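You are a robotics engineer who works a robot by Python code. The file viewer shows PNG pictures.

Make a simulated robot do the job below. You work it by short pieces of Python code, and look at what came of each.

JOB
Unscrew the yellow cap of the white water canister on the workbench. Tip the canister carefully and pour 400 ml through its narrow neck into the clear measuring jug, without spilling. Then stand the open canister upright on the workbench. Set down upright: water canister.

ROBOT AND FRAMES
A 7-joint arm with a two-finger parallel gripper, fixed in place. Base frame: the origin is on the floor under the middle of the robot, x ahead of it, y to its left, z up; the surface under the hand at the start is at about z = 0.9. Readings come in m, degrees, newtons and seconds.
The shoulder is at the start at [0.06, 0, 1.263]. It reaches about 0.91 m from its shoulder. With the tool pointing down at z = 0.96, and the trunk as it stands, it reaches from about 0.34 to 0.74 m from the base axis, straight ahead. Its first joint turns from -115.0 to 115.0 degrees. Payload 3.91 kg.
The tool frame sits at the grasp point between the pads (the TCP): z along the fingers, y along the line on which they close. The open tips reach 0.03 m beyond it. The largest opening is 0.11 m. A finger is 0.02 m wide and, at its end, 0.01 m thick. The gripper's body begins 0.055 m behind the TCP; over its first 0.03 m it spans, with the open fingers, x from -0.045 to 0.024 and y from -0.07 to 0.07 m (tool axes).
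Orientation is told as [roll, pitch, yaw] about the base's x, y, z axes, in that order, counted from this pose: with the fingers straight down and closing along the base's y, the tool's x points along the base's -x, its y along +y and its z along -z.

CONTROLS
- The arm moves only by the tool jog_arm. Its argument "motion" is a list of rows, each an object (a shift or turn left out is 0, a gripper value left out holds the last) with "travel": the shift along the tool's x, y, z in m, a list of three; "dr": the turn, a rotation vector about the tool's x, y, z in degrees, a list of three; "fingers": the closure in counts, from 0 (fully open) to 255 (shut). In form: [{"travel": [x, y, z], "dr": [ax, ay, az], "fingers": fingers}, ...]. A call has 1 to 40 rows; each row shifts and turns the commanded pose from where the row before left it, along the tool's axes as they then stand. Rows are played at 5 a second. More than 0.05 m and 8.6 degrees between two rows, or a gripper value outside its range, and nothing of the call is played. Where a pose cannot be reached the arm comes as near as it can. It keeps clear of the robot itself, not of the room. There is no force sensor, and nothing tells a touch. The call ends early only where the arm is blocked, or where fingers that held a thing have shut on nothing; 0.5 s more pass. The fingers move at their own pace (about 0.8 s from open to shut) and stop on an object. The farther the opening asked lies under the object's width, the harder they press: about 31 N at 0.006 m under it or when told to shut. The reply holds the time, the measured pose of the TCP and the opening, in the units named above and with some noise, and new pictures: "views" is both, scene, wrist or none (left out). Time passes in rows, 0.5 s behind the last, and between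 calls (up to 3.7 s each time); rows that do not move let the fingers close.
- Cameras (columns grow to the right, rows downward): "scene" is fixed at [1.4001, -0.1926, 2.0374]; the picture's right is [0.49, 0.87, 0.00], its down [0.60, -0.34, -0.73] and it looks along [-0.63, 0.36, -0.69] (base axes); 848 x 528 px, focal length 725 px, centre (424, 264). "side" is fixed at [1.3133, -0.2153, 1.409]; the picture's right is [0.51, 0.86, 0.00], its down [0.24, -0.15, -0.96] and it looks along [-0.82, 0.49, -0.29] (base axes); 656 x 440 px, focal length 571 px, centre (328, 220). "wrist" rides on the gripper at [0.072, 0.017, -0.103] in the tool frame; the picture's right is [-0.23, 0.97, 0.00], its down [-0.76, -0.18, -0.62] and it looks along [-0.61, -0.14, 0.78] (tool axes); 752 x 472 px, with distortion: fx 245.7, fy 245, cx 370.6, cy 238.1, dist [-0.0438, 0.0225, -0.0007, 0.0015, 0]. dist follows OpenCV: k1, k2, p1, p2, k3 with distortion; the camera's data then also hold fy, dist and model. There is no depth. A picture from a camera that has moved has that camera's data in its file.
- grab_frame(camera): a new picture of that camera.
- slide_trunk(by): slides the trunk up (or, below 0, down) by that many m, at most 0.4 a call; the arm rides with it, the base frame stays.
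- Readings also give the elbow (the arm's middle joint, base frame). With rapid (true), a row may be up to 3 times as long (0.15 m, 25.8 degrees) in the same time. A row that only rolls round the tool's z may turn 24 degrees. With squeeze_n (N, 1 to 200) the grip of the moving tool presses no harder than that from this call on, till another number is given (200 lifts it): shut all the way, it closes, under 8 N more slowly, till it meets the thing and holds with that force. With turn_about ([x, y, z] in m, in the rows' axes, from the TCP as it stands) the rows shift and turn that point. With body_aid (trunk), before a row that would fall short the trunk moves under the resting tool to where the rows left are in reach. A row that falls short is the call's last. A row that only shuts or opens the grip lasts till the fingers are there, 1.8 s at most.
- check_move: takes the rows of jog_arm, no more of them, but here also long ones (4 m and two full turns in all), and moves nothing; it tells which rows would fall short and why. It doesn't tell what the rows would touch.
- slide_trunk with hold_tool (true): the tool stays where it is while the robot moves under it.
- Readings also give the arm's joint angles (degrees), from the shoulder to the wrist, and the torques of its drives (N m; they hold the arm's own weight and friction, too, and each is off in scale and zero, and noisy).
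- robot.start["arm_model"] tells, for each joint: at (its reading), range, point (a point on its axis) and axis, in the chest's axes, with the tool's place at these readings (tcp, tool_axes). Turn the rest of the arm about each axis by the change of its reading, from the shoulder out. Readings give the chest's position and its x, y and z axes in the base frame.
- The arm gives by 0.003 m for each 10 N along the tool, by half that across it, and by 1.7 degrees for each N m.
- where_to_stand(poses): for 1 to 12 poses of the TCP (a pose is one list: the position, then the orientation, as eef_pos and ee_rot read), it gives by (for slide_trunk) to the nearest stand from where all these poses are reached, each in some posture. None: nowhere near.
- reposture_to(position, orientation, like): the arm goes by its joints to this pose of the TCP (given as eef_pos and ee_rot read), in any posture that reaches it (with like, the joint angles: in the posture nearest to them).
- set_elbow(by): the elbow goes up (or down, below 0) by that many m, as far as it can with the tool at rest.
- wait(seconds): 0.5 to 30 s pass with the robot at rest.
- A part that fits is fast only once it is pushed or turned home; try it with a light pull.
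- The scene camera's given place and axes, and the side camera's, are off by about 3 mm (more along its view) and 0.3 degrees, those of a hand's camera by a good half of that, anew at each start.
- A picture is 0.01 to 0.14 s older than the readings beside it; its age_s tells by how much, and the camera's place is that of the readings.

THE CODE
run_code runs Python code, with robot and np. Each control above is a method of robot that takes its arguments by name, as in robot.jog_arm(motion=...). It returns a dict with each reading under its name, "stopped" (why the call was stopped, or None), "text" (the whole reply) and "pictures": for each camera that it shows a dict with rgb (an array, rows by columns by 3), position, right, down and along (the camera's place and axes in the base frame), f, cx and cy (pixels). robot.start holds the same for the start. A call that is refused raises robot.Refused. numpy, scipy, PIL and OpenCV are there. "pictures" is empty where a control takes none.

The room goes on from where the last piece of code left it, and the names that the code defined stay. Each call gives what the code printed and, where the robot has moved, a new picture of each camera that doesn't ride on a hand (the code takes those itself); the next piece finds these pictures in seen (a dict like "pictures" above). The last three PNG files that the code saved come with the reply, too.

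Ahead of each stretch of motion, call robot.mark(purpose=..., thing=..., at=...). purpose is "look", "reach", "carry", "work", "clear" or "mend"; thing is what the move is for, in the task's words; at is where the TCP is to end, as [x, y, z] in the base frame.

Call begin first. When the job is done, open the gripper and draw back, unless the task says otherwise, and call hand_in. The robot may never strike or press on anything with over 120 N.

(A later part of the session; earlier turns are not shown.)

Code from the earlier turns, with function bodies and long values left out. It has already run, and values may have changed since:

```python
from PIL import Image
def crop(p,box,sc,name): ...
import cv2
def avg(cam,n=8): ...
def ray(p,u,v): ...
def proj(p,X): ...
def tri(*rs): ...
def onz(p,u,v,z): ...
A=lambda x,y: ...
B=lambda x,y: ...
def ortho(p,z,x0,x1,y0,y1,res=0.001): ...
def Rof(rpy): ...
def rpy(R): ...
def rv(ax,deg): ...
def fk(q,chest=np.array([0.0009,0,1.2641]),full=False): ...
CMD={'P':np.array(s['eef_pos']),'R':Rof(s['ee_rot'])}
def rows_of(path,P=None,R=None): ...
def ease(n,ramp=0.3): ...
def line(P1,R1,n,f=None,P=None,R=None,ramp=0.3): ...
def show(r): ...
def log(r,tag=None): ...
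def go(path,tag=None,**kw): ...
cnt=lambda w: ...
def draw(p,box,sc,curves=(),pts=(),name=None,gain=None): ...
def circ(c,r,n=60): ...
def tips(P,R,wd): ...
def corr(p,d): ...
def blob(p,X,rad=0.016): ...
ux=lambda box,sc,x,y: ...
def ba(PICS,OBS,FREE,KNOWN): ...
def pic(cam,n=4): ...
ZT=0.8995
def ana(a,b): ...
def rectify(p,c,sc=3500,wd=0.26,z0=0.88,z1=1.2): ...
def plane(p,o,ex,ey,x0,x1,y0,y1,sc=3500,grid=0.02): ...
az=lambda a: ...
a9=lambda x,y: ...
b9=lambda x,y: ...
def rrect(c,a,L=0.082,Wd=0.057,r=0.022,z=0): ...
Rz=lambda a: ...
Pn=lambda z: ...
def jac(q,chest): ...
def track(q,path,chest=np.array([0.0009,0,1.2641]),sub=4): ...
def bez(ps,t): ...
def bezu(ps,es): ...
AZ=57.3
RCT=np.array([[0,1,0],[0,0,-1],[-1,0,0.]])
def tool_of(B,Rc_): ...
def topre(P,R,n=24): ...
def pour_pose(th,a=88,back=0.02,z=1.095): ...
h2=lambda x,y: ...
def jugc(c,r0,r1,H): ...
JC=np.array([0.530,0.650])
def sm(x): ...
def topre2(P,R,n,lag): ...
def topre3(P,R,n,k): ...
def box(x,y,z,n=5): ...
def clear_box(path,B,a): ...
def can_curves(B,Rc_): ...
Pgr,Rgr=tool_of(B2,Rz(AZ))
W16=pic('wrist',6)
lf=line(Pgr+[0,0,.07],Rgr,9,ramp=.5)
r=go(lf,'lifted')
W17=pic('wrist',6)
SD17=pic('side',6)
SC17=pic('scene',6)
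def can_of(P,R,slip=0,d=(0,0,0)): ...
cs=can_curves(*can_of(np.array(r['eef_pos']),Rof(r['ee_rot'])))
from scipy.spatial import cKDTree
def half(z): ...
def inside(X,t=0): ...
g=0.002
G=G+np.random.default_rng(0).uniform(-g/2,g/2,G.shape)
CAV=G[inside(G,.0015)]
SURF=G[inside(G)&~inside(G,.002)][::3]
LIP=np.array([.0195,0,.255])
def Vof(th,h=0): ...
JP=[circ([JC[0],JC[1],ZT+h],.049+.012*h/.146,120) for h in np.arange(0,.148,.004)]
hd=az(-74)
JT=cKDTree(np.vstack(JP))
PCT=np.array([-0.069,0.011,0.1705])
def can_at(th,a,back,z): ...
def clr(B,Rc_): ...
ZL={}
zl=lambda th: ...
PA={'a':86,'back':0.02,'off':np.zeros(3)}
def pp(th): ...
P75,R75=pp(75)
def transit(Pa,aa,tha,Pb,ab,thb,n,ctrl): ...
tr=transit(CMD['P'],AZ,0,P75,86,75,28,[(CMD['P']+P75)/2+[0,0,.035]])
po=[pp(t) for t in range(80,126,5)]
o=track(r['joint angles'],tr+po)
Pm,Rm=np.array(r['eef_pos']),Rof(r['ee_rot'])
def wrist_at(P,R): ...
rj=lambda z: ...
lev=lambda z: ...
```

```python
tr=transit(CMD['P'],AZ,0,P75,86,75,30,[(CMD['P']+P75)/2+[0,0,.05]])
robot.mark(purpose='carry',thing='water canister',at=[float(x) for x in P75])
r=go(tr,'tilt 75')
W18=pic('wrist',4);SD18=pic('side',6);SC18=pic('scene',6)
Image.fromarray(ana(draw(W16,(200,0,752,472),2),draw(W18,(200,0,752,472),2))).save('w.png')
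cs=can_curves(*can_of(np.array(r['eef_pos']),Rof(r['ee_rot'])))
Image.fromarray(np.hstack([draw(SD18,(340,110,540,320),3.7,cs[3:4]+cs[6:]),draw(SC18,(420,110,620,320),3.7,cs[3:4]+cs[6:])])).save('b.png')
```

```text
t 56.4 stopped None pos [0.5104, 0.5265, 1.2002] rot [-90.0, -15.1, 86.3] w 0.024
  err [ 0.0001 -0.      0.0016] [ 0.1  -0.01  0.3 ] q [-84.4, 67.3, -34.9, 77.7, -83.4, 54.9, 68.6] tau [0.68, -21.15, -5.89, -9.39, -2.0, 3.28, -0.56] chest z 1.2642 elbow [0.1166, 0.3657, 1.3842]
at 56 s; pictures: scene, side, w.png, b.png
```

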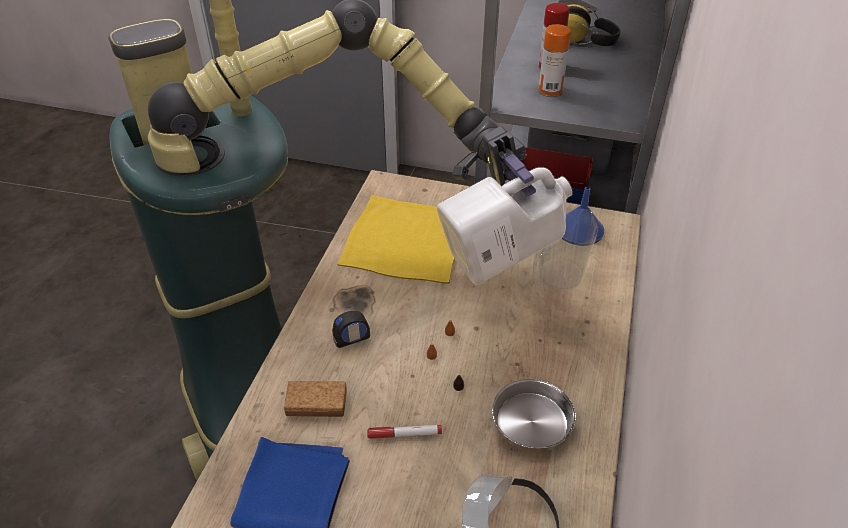

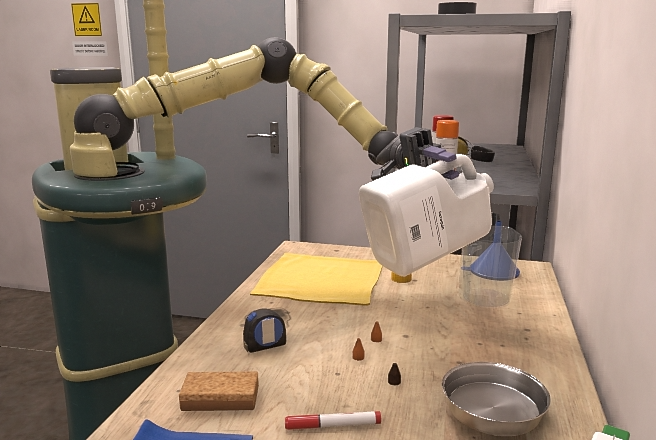

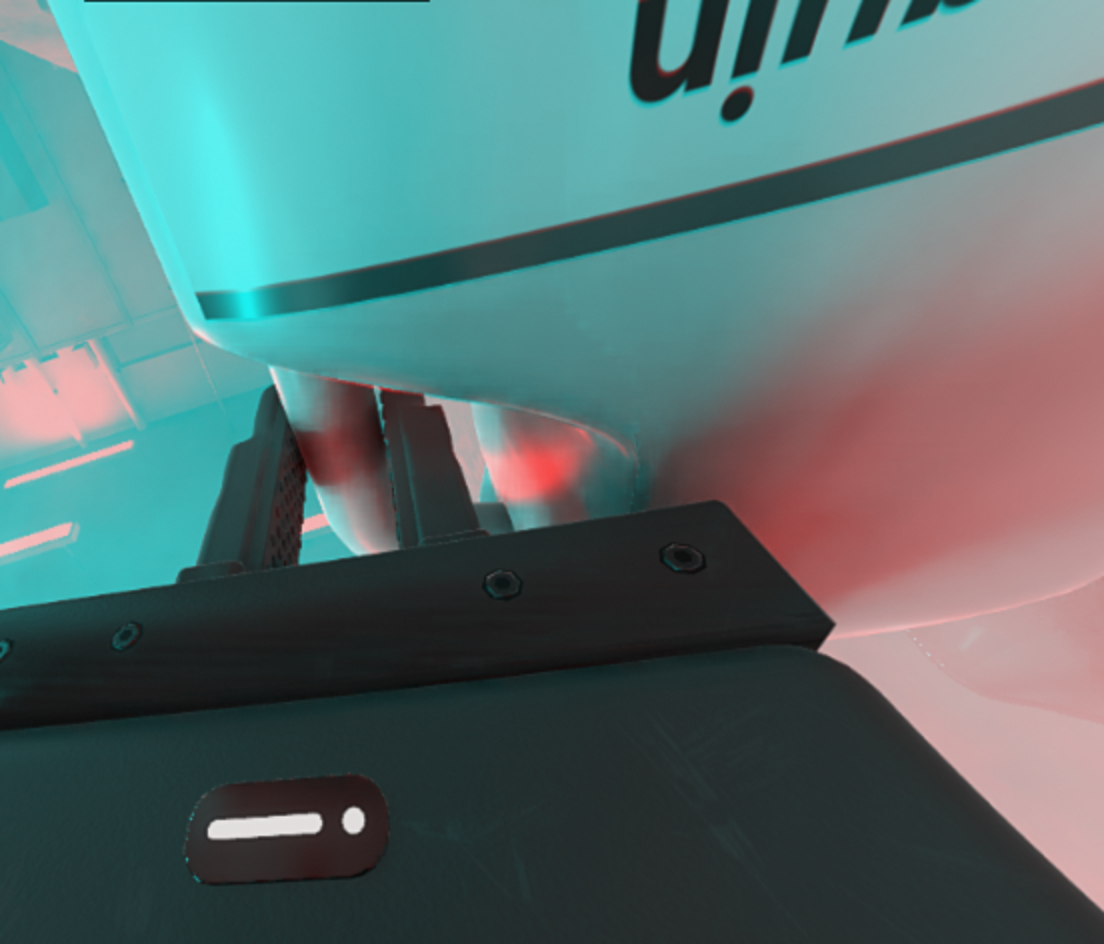

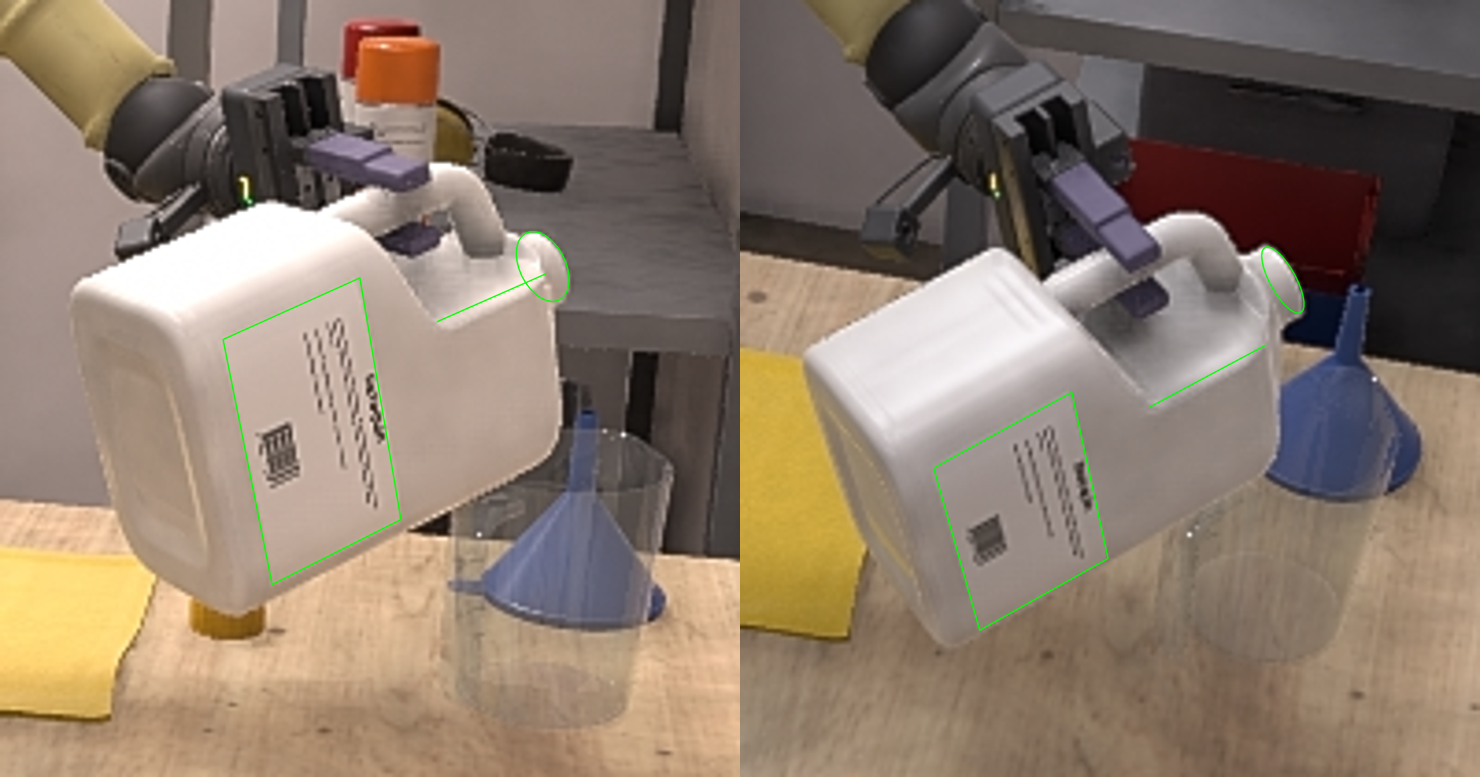

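```python
def tau7(V,th,mc=.15):
    Rr=rv([0,1,0],th+1e-9);h=CAV@Rr[2];n=int(V/(g**3*1e6));c=CAV[np.argpartition(h,n)[:n]].mean(0)
    return 9.81*(V/1000*((c-PCT)@Rr[0])+mc*((np.array([0,0,.115])-PCT)@Rr[0]))
for V in(700,850,1000,1200,1500): print(V,round(tau7(V,.7),2),round(tau7(V,75),2),round(tau7(V,86),2))
TH=[75.];HIST=[]
def tilt(th,n,ramp=.3,views='none'):
    path=[pp(TH[0]+(th-TH[0])*e) for e in ease(n,ramp)];TH[0]=th
    return go(path,'tilt %.1f'%th)
def snap(n=1):
    d={'th':TH[0],'sd':pic('side',n),'sc':pic('scene',n),'w':pic('wrist',n)};HIST.append(d);return d
def view(d,zs=(),name='b.png'):
    cs=[lev(z) for z in zs]
    im=np.hstack([draw(d['sd'],(450,180,530,315),6,cs),draw(d['sc'],(525,170,610,305),6,cs),draw(d['w'],(617,269,752,471),4,cs).repeat(1,0)[np.minimum(np.arange(810),807)]])
    Image.fromarray(im).save(name)
robot.mark(purpose='work',thing='water canister',at=[float(x) for x in pp(106)[0]])
r=tilt(86,14)
view(snap(2))
```

```text
700 0.57 -0.46 -0.48
850 0.67 -0.5 -0.55
1000 0.76 -0.55 -0.62
1200 0.9 -0.61 -0.71
1500 1.1 -0.7 -0.85
t 59.4 stopped None pos [0.5103, 0.5395, 1.2058] rot [-89.8, -4.3, 86.1] w 0.024
  err [-0.001  -0.0011  0.0012] [0.31 0.18 0.11] q [-83.3, 67.8, -33.5, 73.3, -81.7, 56.2, 53.7] tau [0.58, -21.48, -5.61, -10.04, -2.17, 3.13, -0.57] chest z 1.2642 elbow [0.1241, 0.3671, 1.382]
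at 59 s; pictures: scene, side, b.png
```

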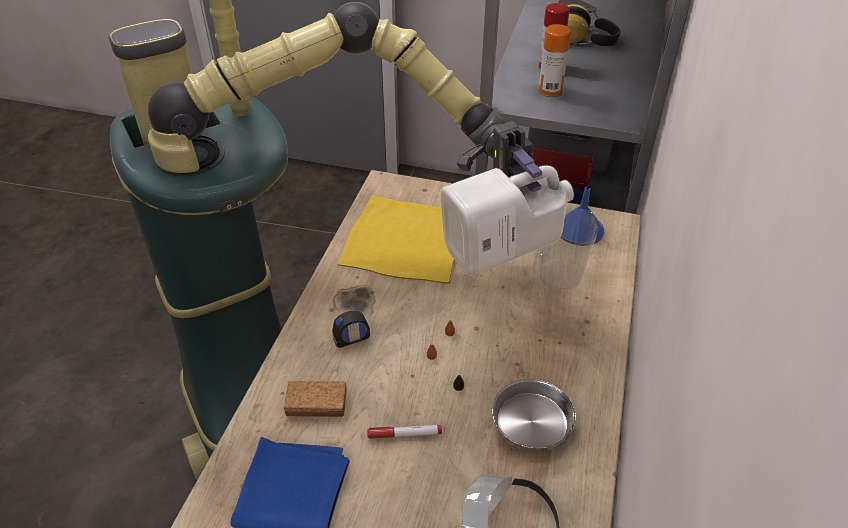

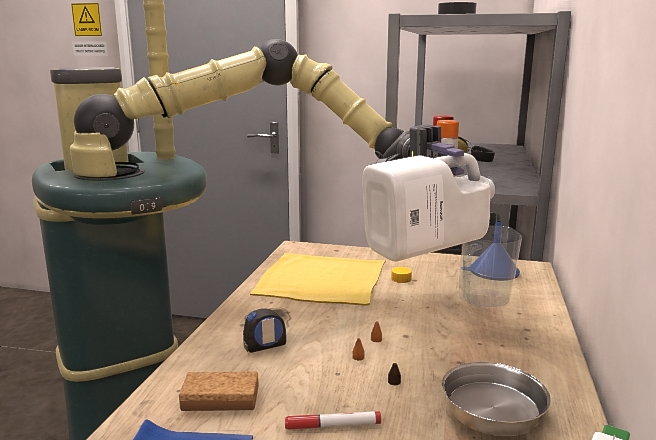

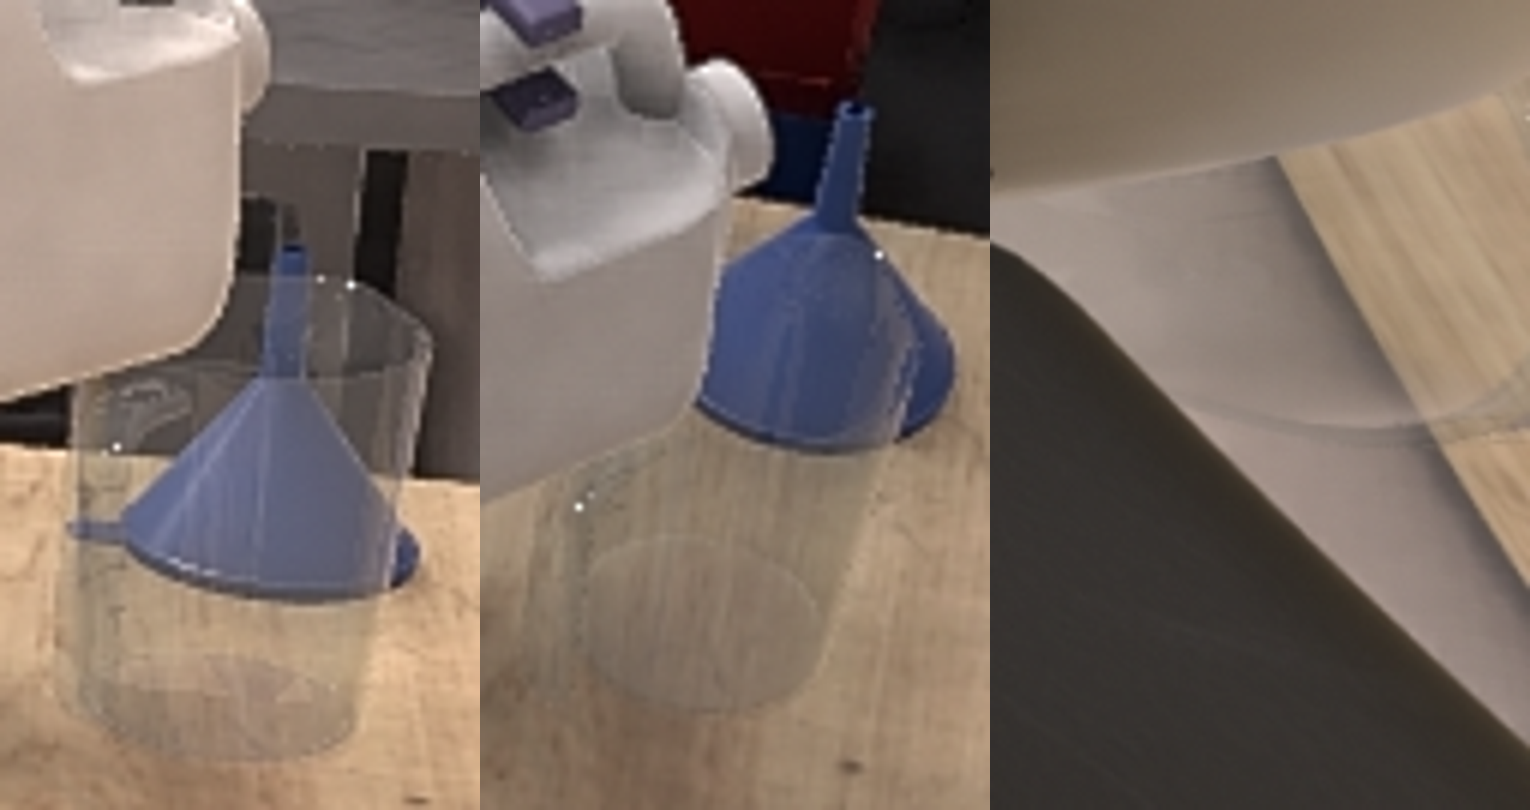

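```python
r=tilt(92,10)
view(snap(2))
```

```text
t 61.9 stopped None pos [0.5106, 0.5481, 1.2089] rot [-90.0, 1.9, 86.1] w 0.024
  err [-0.0014 -0.0016  0.0009] [ 0.1  -0.01  0.1 ] q [-82.7, 68.2, -32.8, 70.8, -80.9, 57.0, 45.3] tau [0.74, -21.3, -5.64, -10.05, -2.36, 2.95, -0.63] chest z 1.2642 elbow [0.1284, 0.3644, 1.379]
at 62 s; pictures: scene, side, b.png
```

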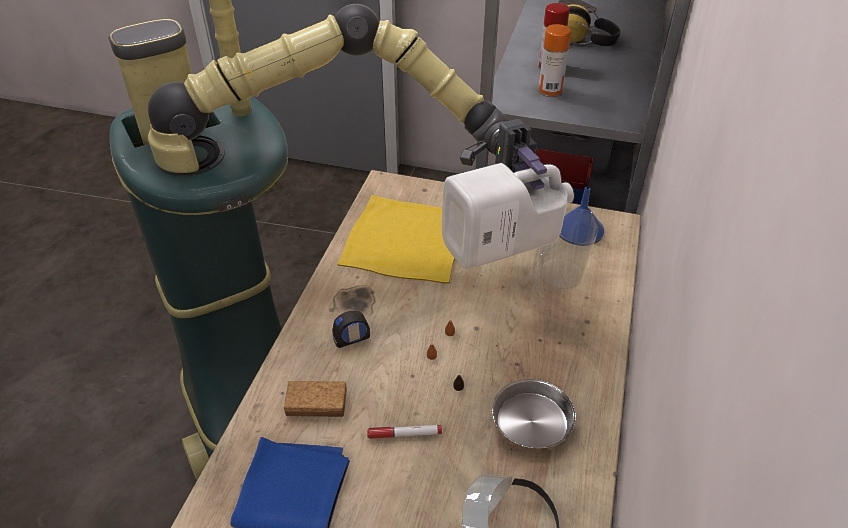

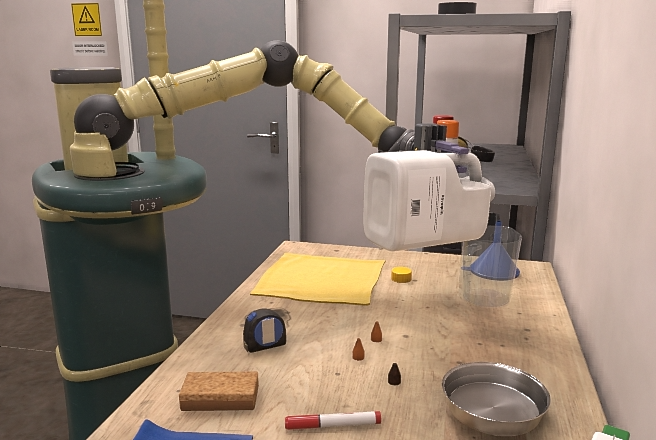

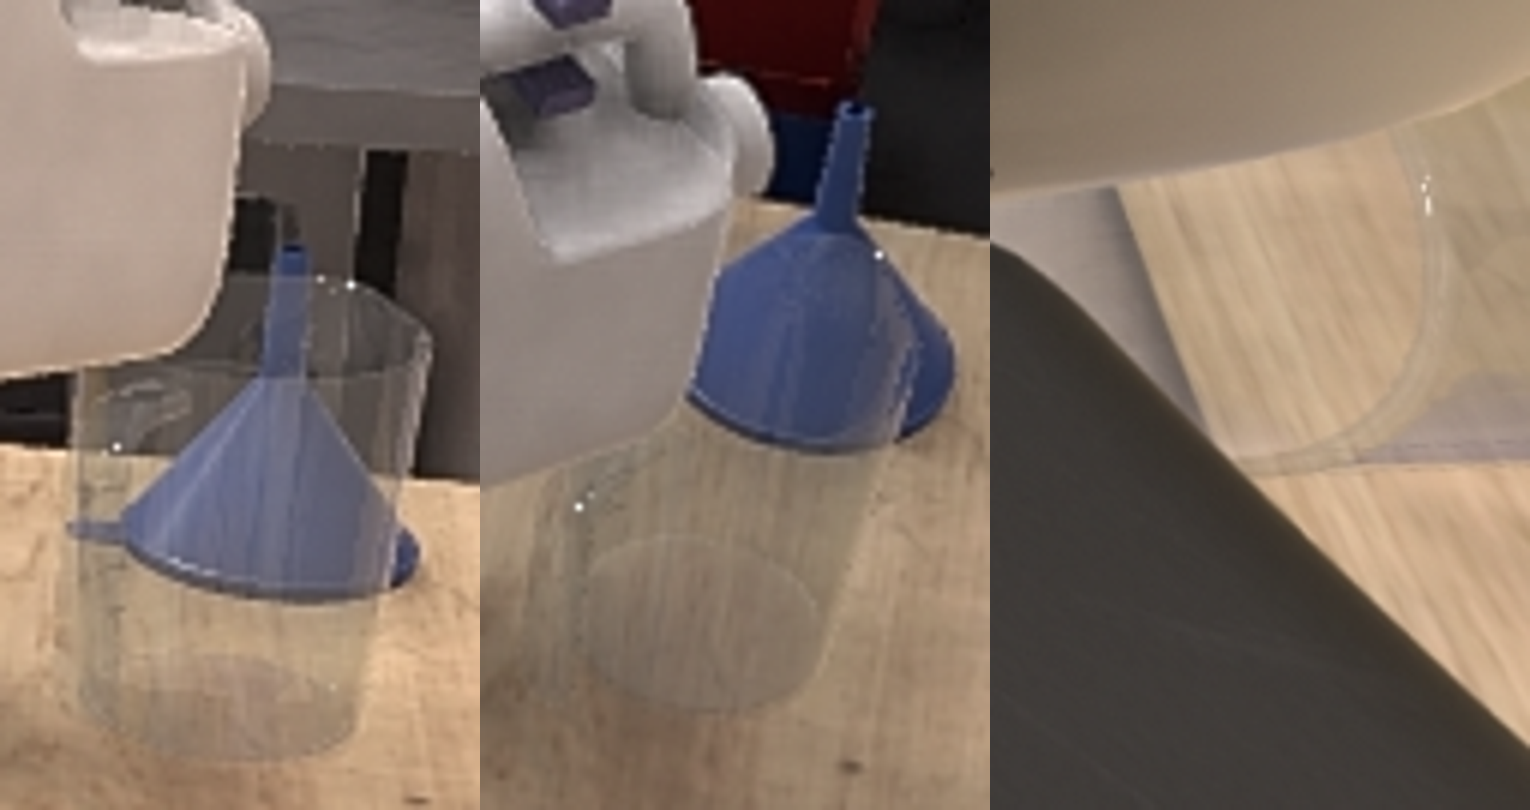

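```python
PA['off']=np.array([0.001,0.001,0])
r=tilt(96,8)
view(snap(2))
```

```text
t 64.0 stopped None pos [0.5121, 0.5565, 1.2091] rot [-90.1, 6.1, 86.2] w 0.024
  err [-0.0013 -0.0007  0.0005] [-0.11 -0.09  0.21] q [-82.1, 69.0, -32.2, 68.2, -80.4, 57.5, 39.5] tau [0.72, -21.75, -5.51, -10.9, -2.36, 3.03, -0.65] chest z 1.2642 elbow [0.1311, 0.3666, 1.3738]
at 65 s; pictures: scene, side, b.png
```

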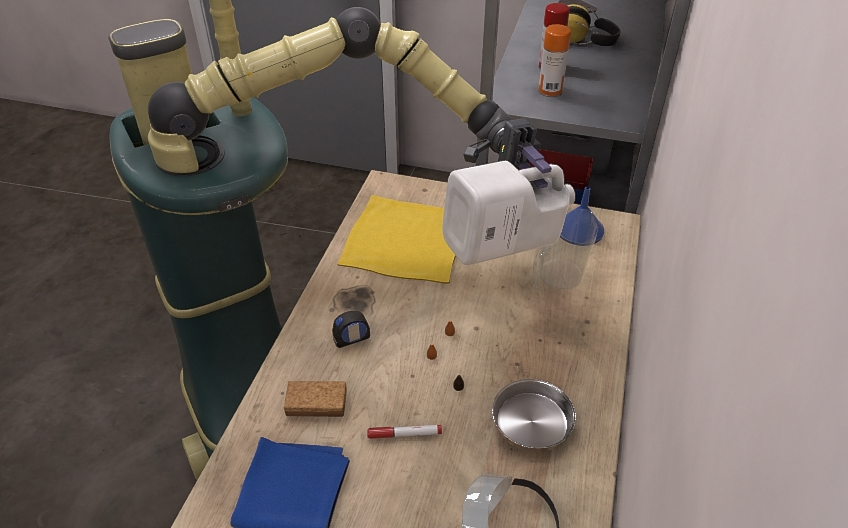

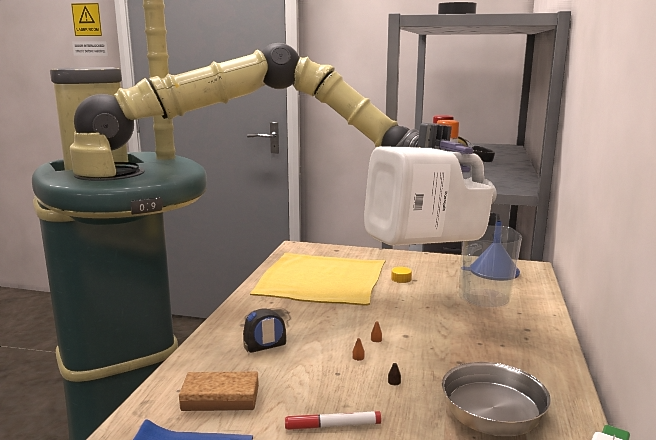

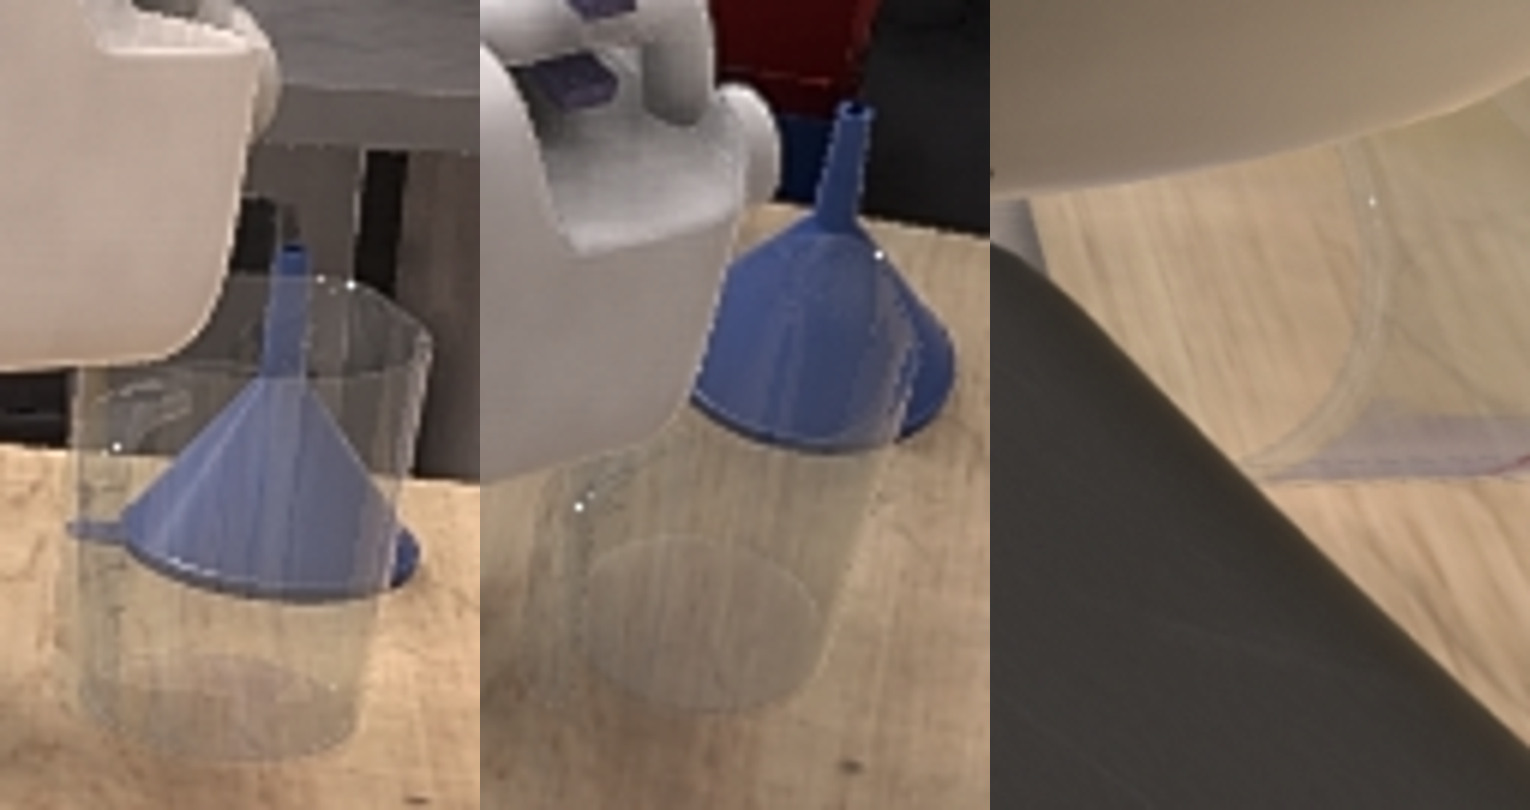

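```python
REF=snap(8)
r=tilt(99,7)
view(snap(1))
```

```text
t 66.8 stopped None pos [0.5139, 0.5611, 1.2096] rot [-90.0, 9.2, 86.1] w 0.024
  err [ 0.0001 -0.0013  0.0008] [-0.2   0.01  0.1 ] q [-81.7, 69.3, -31.7, 66.7, -79.9, 57.9, 35.3] tau [0.77, -21.7, -5.34, -10.26, -2.47, 2.76, -0.59] chest z 1.2642 elbow [0.1313, 0.3705, 1.3733]
at 67 s; pictures: scene, side, b.png
```

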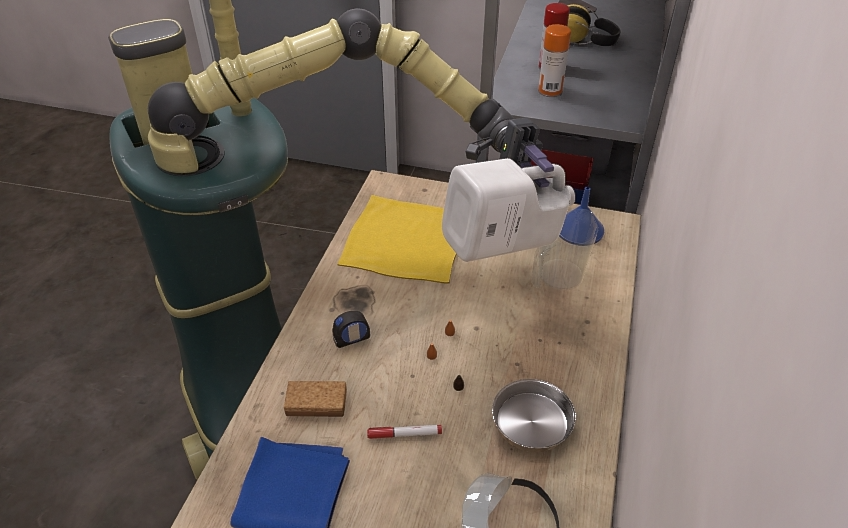

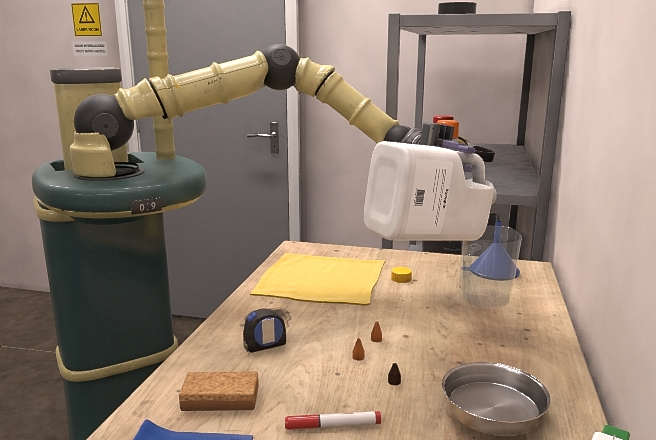

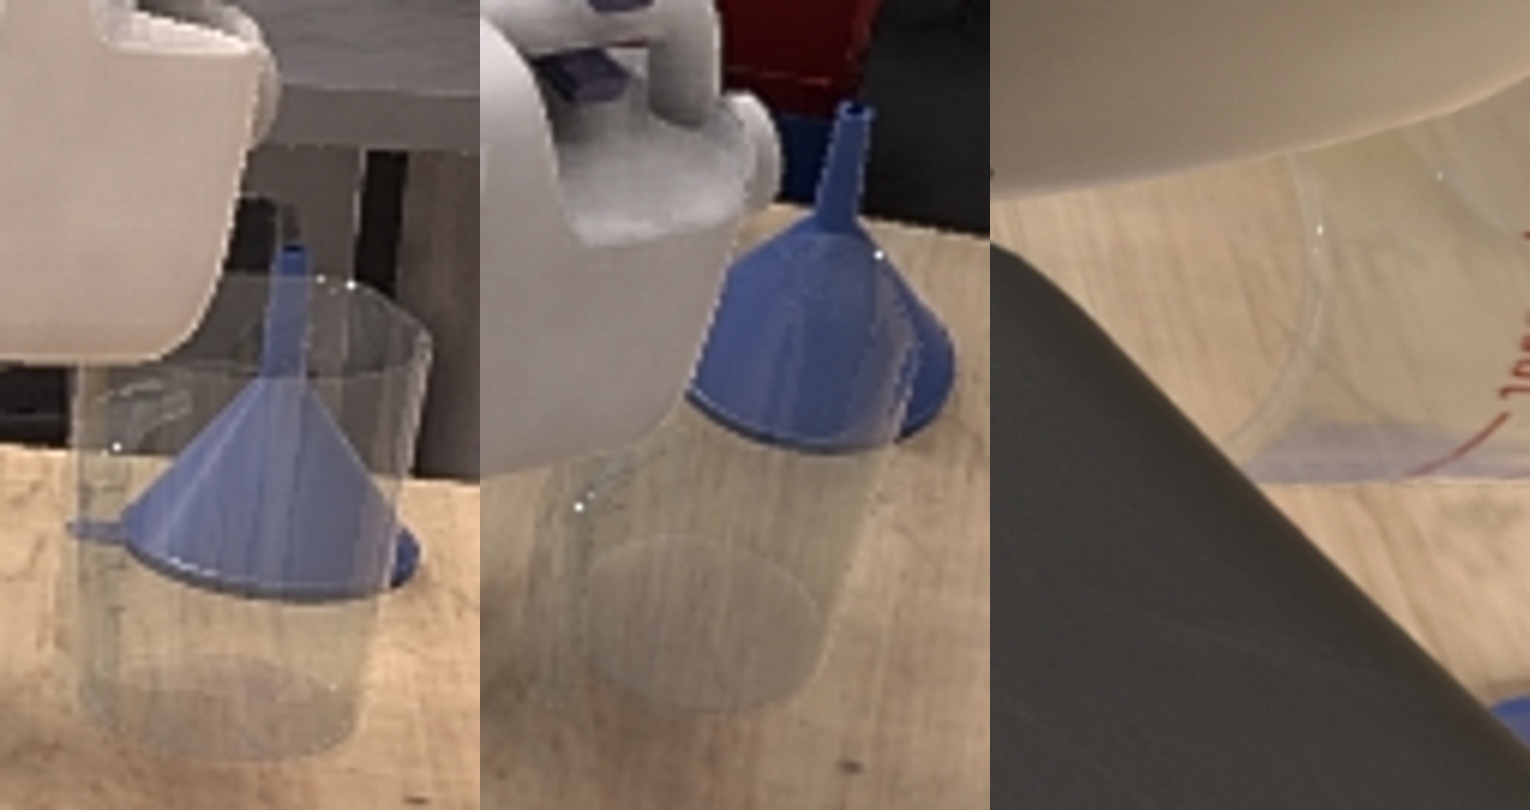

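```python
def dimg(a,b,box,sc,k=5):
    A_=a['rgbf'][box[1]:box[3],box[0]:box[2]];B_=b['rgbf'][box[1]:box[3],box[0]:box[2]]
    D=A_-B_*np.median(A_/(B_+1e-3),axis=(0,1))
    return cv2.resize(np.clip(128+k*D,0,255).astype(np.uint8),None,fx=sc,fy=sc,interpolation=cv2.INTER_CUBIC)
def dview(d,ref,zs=(),name='d.png',k=5):
    ims=[]
    for key,box in(('sd',(450,215,530,315)),('sc',(525,205,605,305))):
        im=dimg(d[key],ref[key],box,8,k)
        for z in zs: cv2.polylines(im,[np.round(((proj(d[key],lev(z))+.5-box[:2])*8-.5)*16).astype(np.int32)],False,(0,255,0),1,cv2.LINE_AA,4)
        ims.append(im)
    Image.fromarray(np.hstack(ims)).save(name)
r=tilt(102,7)
view(snap(1));dview(HIST[-1],REF)
```

```text
t 68.9 stopped None pos [0.5139, 0.5656, 1.209] rot [-90.1, 12.0, 86.2] w 0.024
  err [-0.0002 -0.0021  0.0003] [-0.01 -0.1   0.22] q [-81.2, 70.1, -31.2, 64.6, -79.3, 58.6, 31.1] tau [0.84, -22.35, -5.23, -10.59, -2.51, 2.69, -0.58] chest z 1.2642 elbow [0.1371, 0.3696, 1.3661]
at 70 s; pictures: scene, side, b.png, d.png
```

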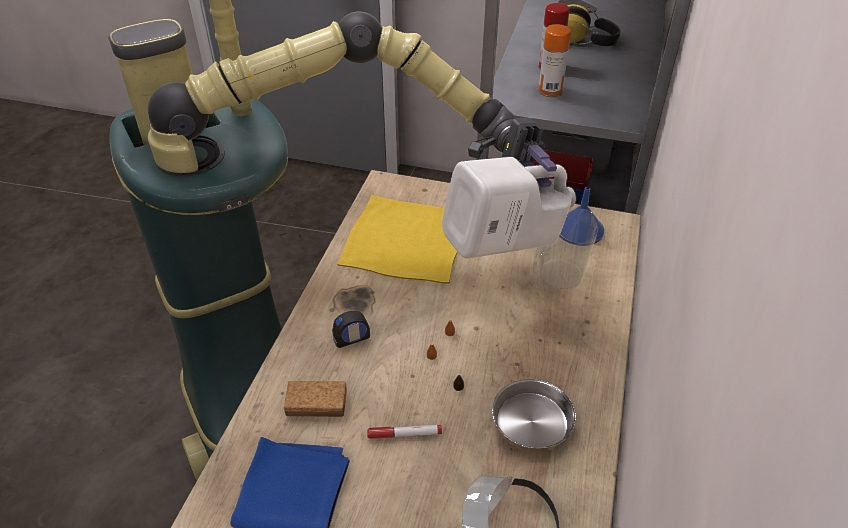

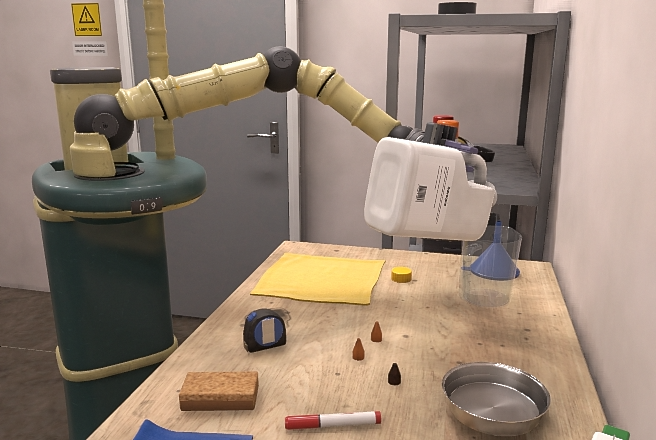

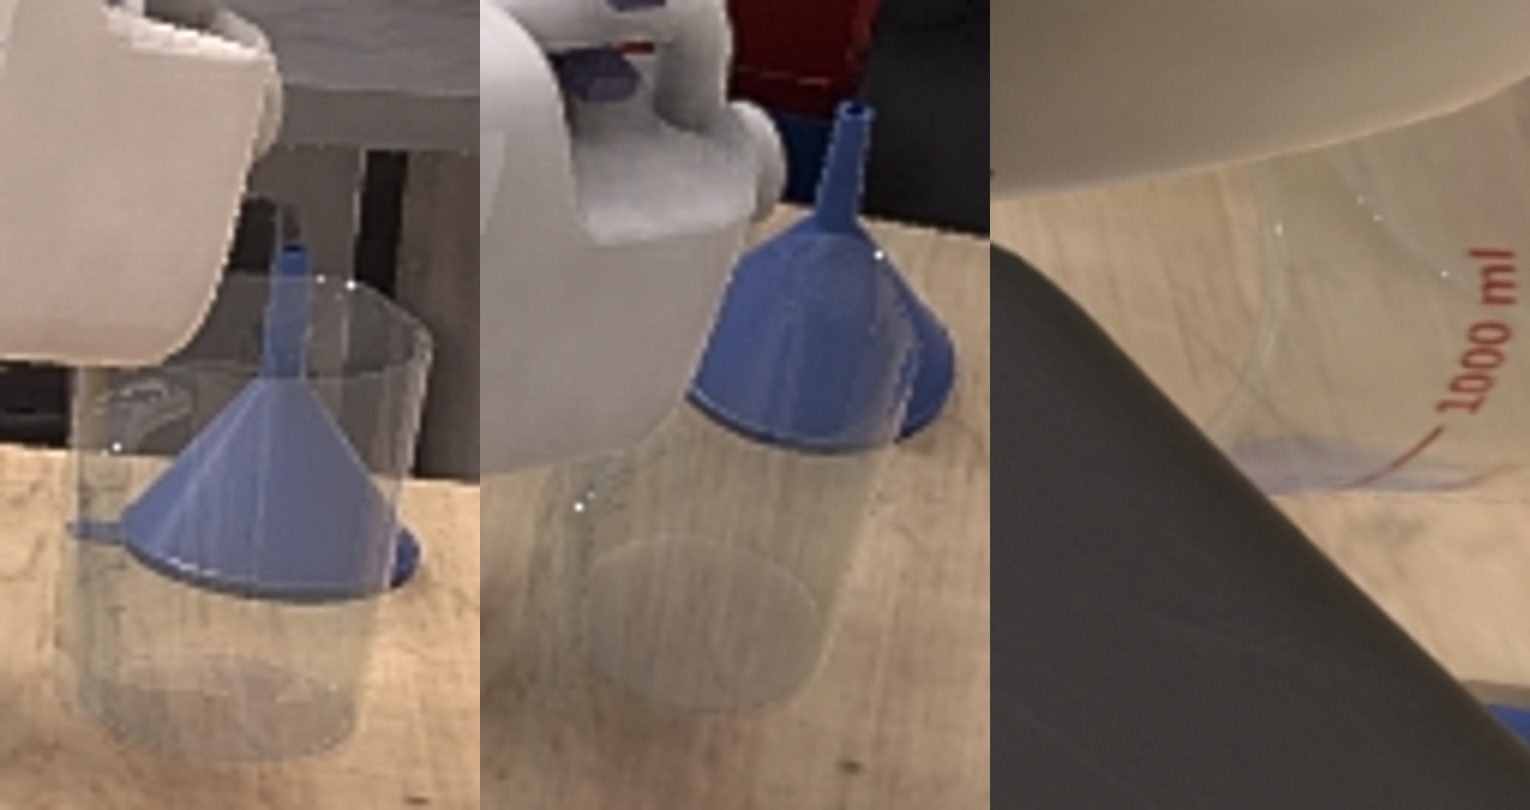

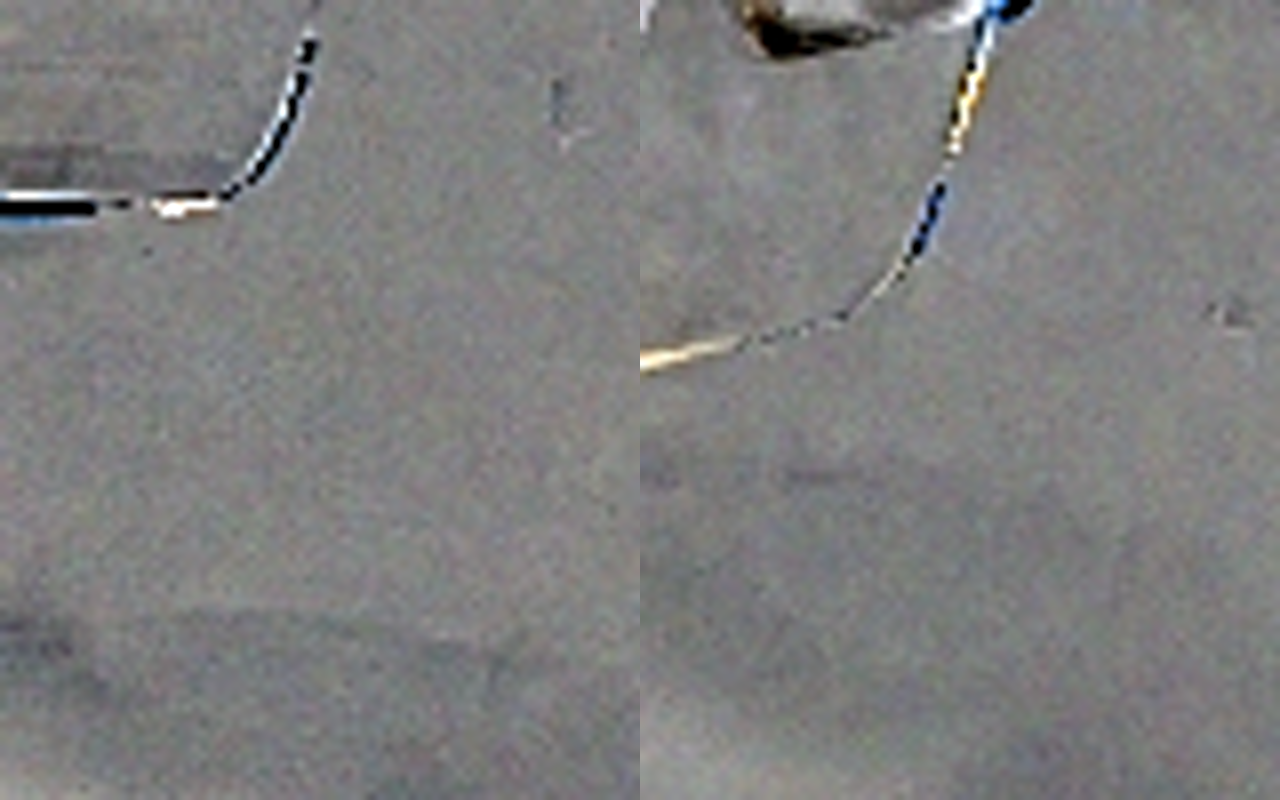

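```python
REF2=snap(8)
r=tilt(105,7)
view(snap(1));dview(HIST[-1],REF2)
```

```text
t 71.5 stopped None pos [0.5141, 0.5726, 1.209] rot [-89.9, 14.8, 86.0] w 0.024
  err [-0.0004 -0.0006  0.0006] [ 0.21  0.08 -0.03] q [-80.7, 70.6, -30.6, 62.6, -78.7, 59.0, 26.8] tau [0.95, -22.24, -5.15, -11.29, -2.58, 2.65, -0.63] chest z 1.2642 elbow [0.1368, 0.3717, 1.3616]
at 72 s; pictures: scene, side, b.png, d.png
```

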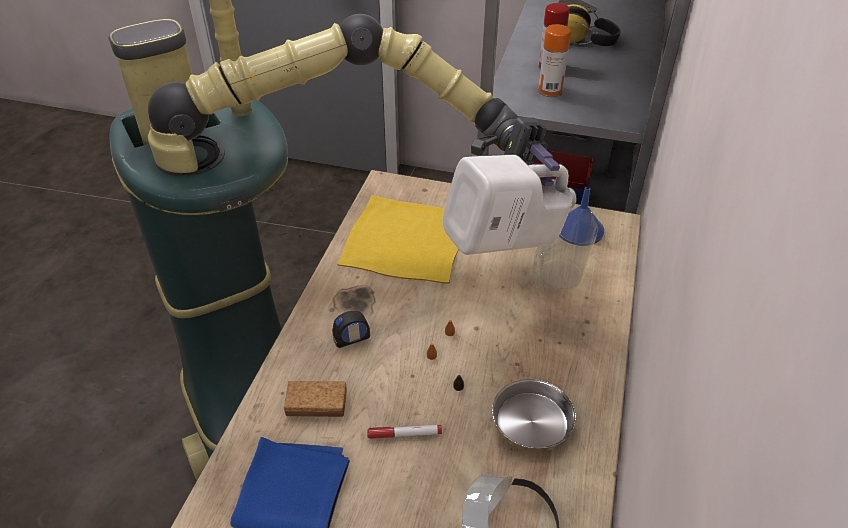

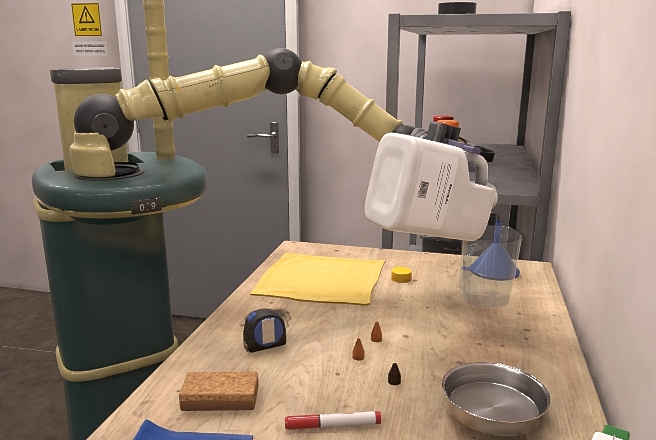

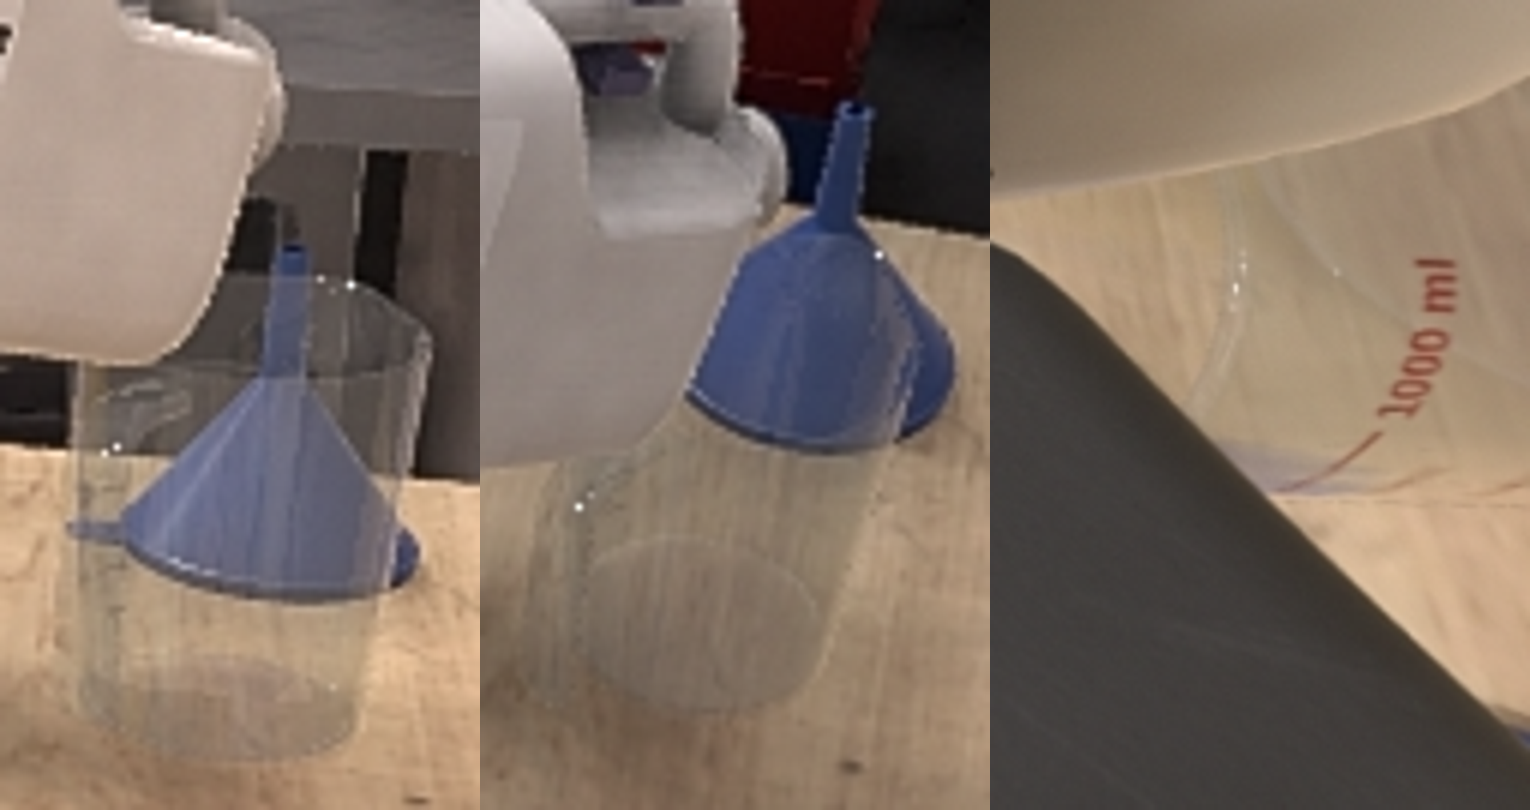

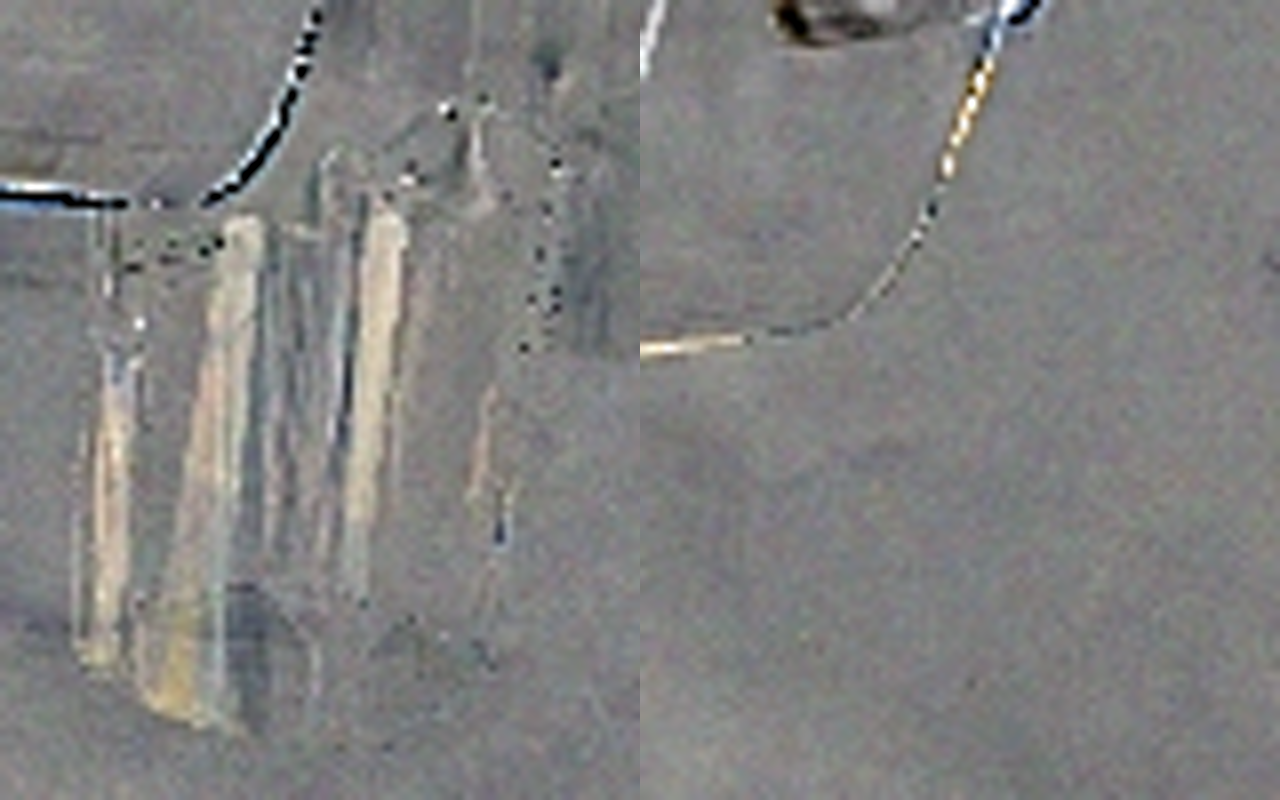

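```python
print(robot.check_move(motion=rows_of([pp(t) for t in range(110,146,5)]))['text'])
REF3=snap(8)
r=tilt(108,7)
view(snap(1));dview(HIST[-1],REF3)
```

```text
would fall short: row 7, 8 (row 7: the arm is stretched; short by 0.005 m and 2.0 degrees; no clear posture reaches the last pose from here; it does with the tool turned by [0.0, 5.0, 30.0] degrees about the base axes; with body_aid the robot looks for a place from which the rows are in reach)
t 73.7 stopped None pos [0.5144, 0.5776, 1.2086] rot [-89.9, 17.9, 86.1] w 0.024
  err [-0.0005 -0.0013  0.0009] [0.11 0.09 0.07] q [-80.3, 71.3, -30.1, 60.6, -78.1, 59.7, 22.2] tau [0.92, -22.67, -4.86, -11.23, -2.51, 2.51, -0.6] chest z 1.2642 elbow [0.143, 0.3698, 1.3577]
at 74 s; pictures: scene, side, b.png, d.png
```

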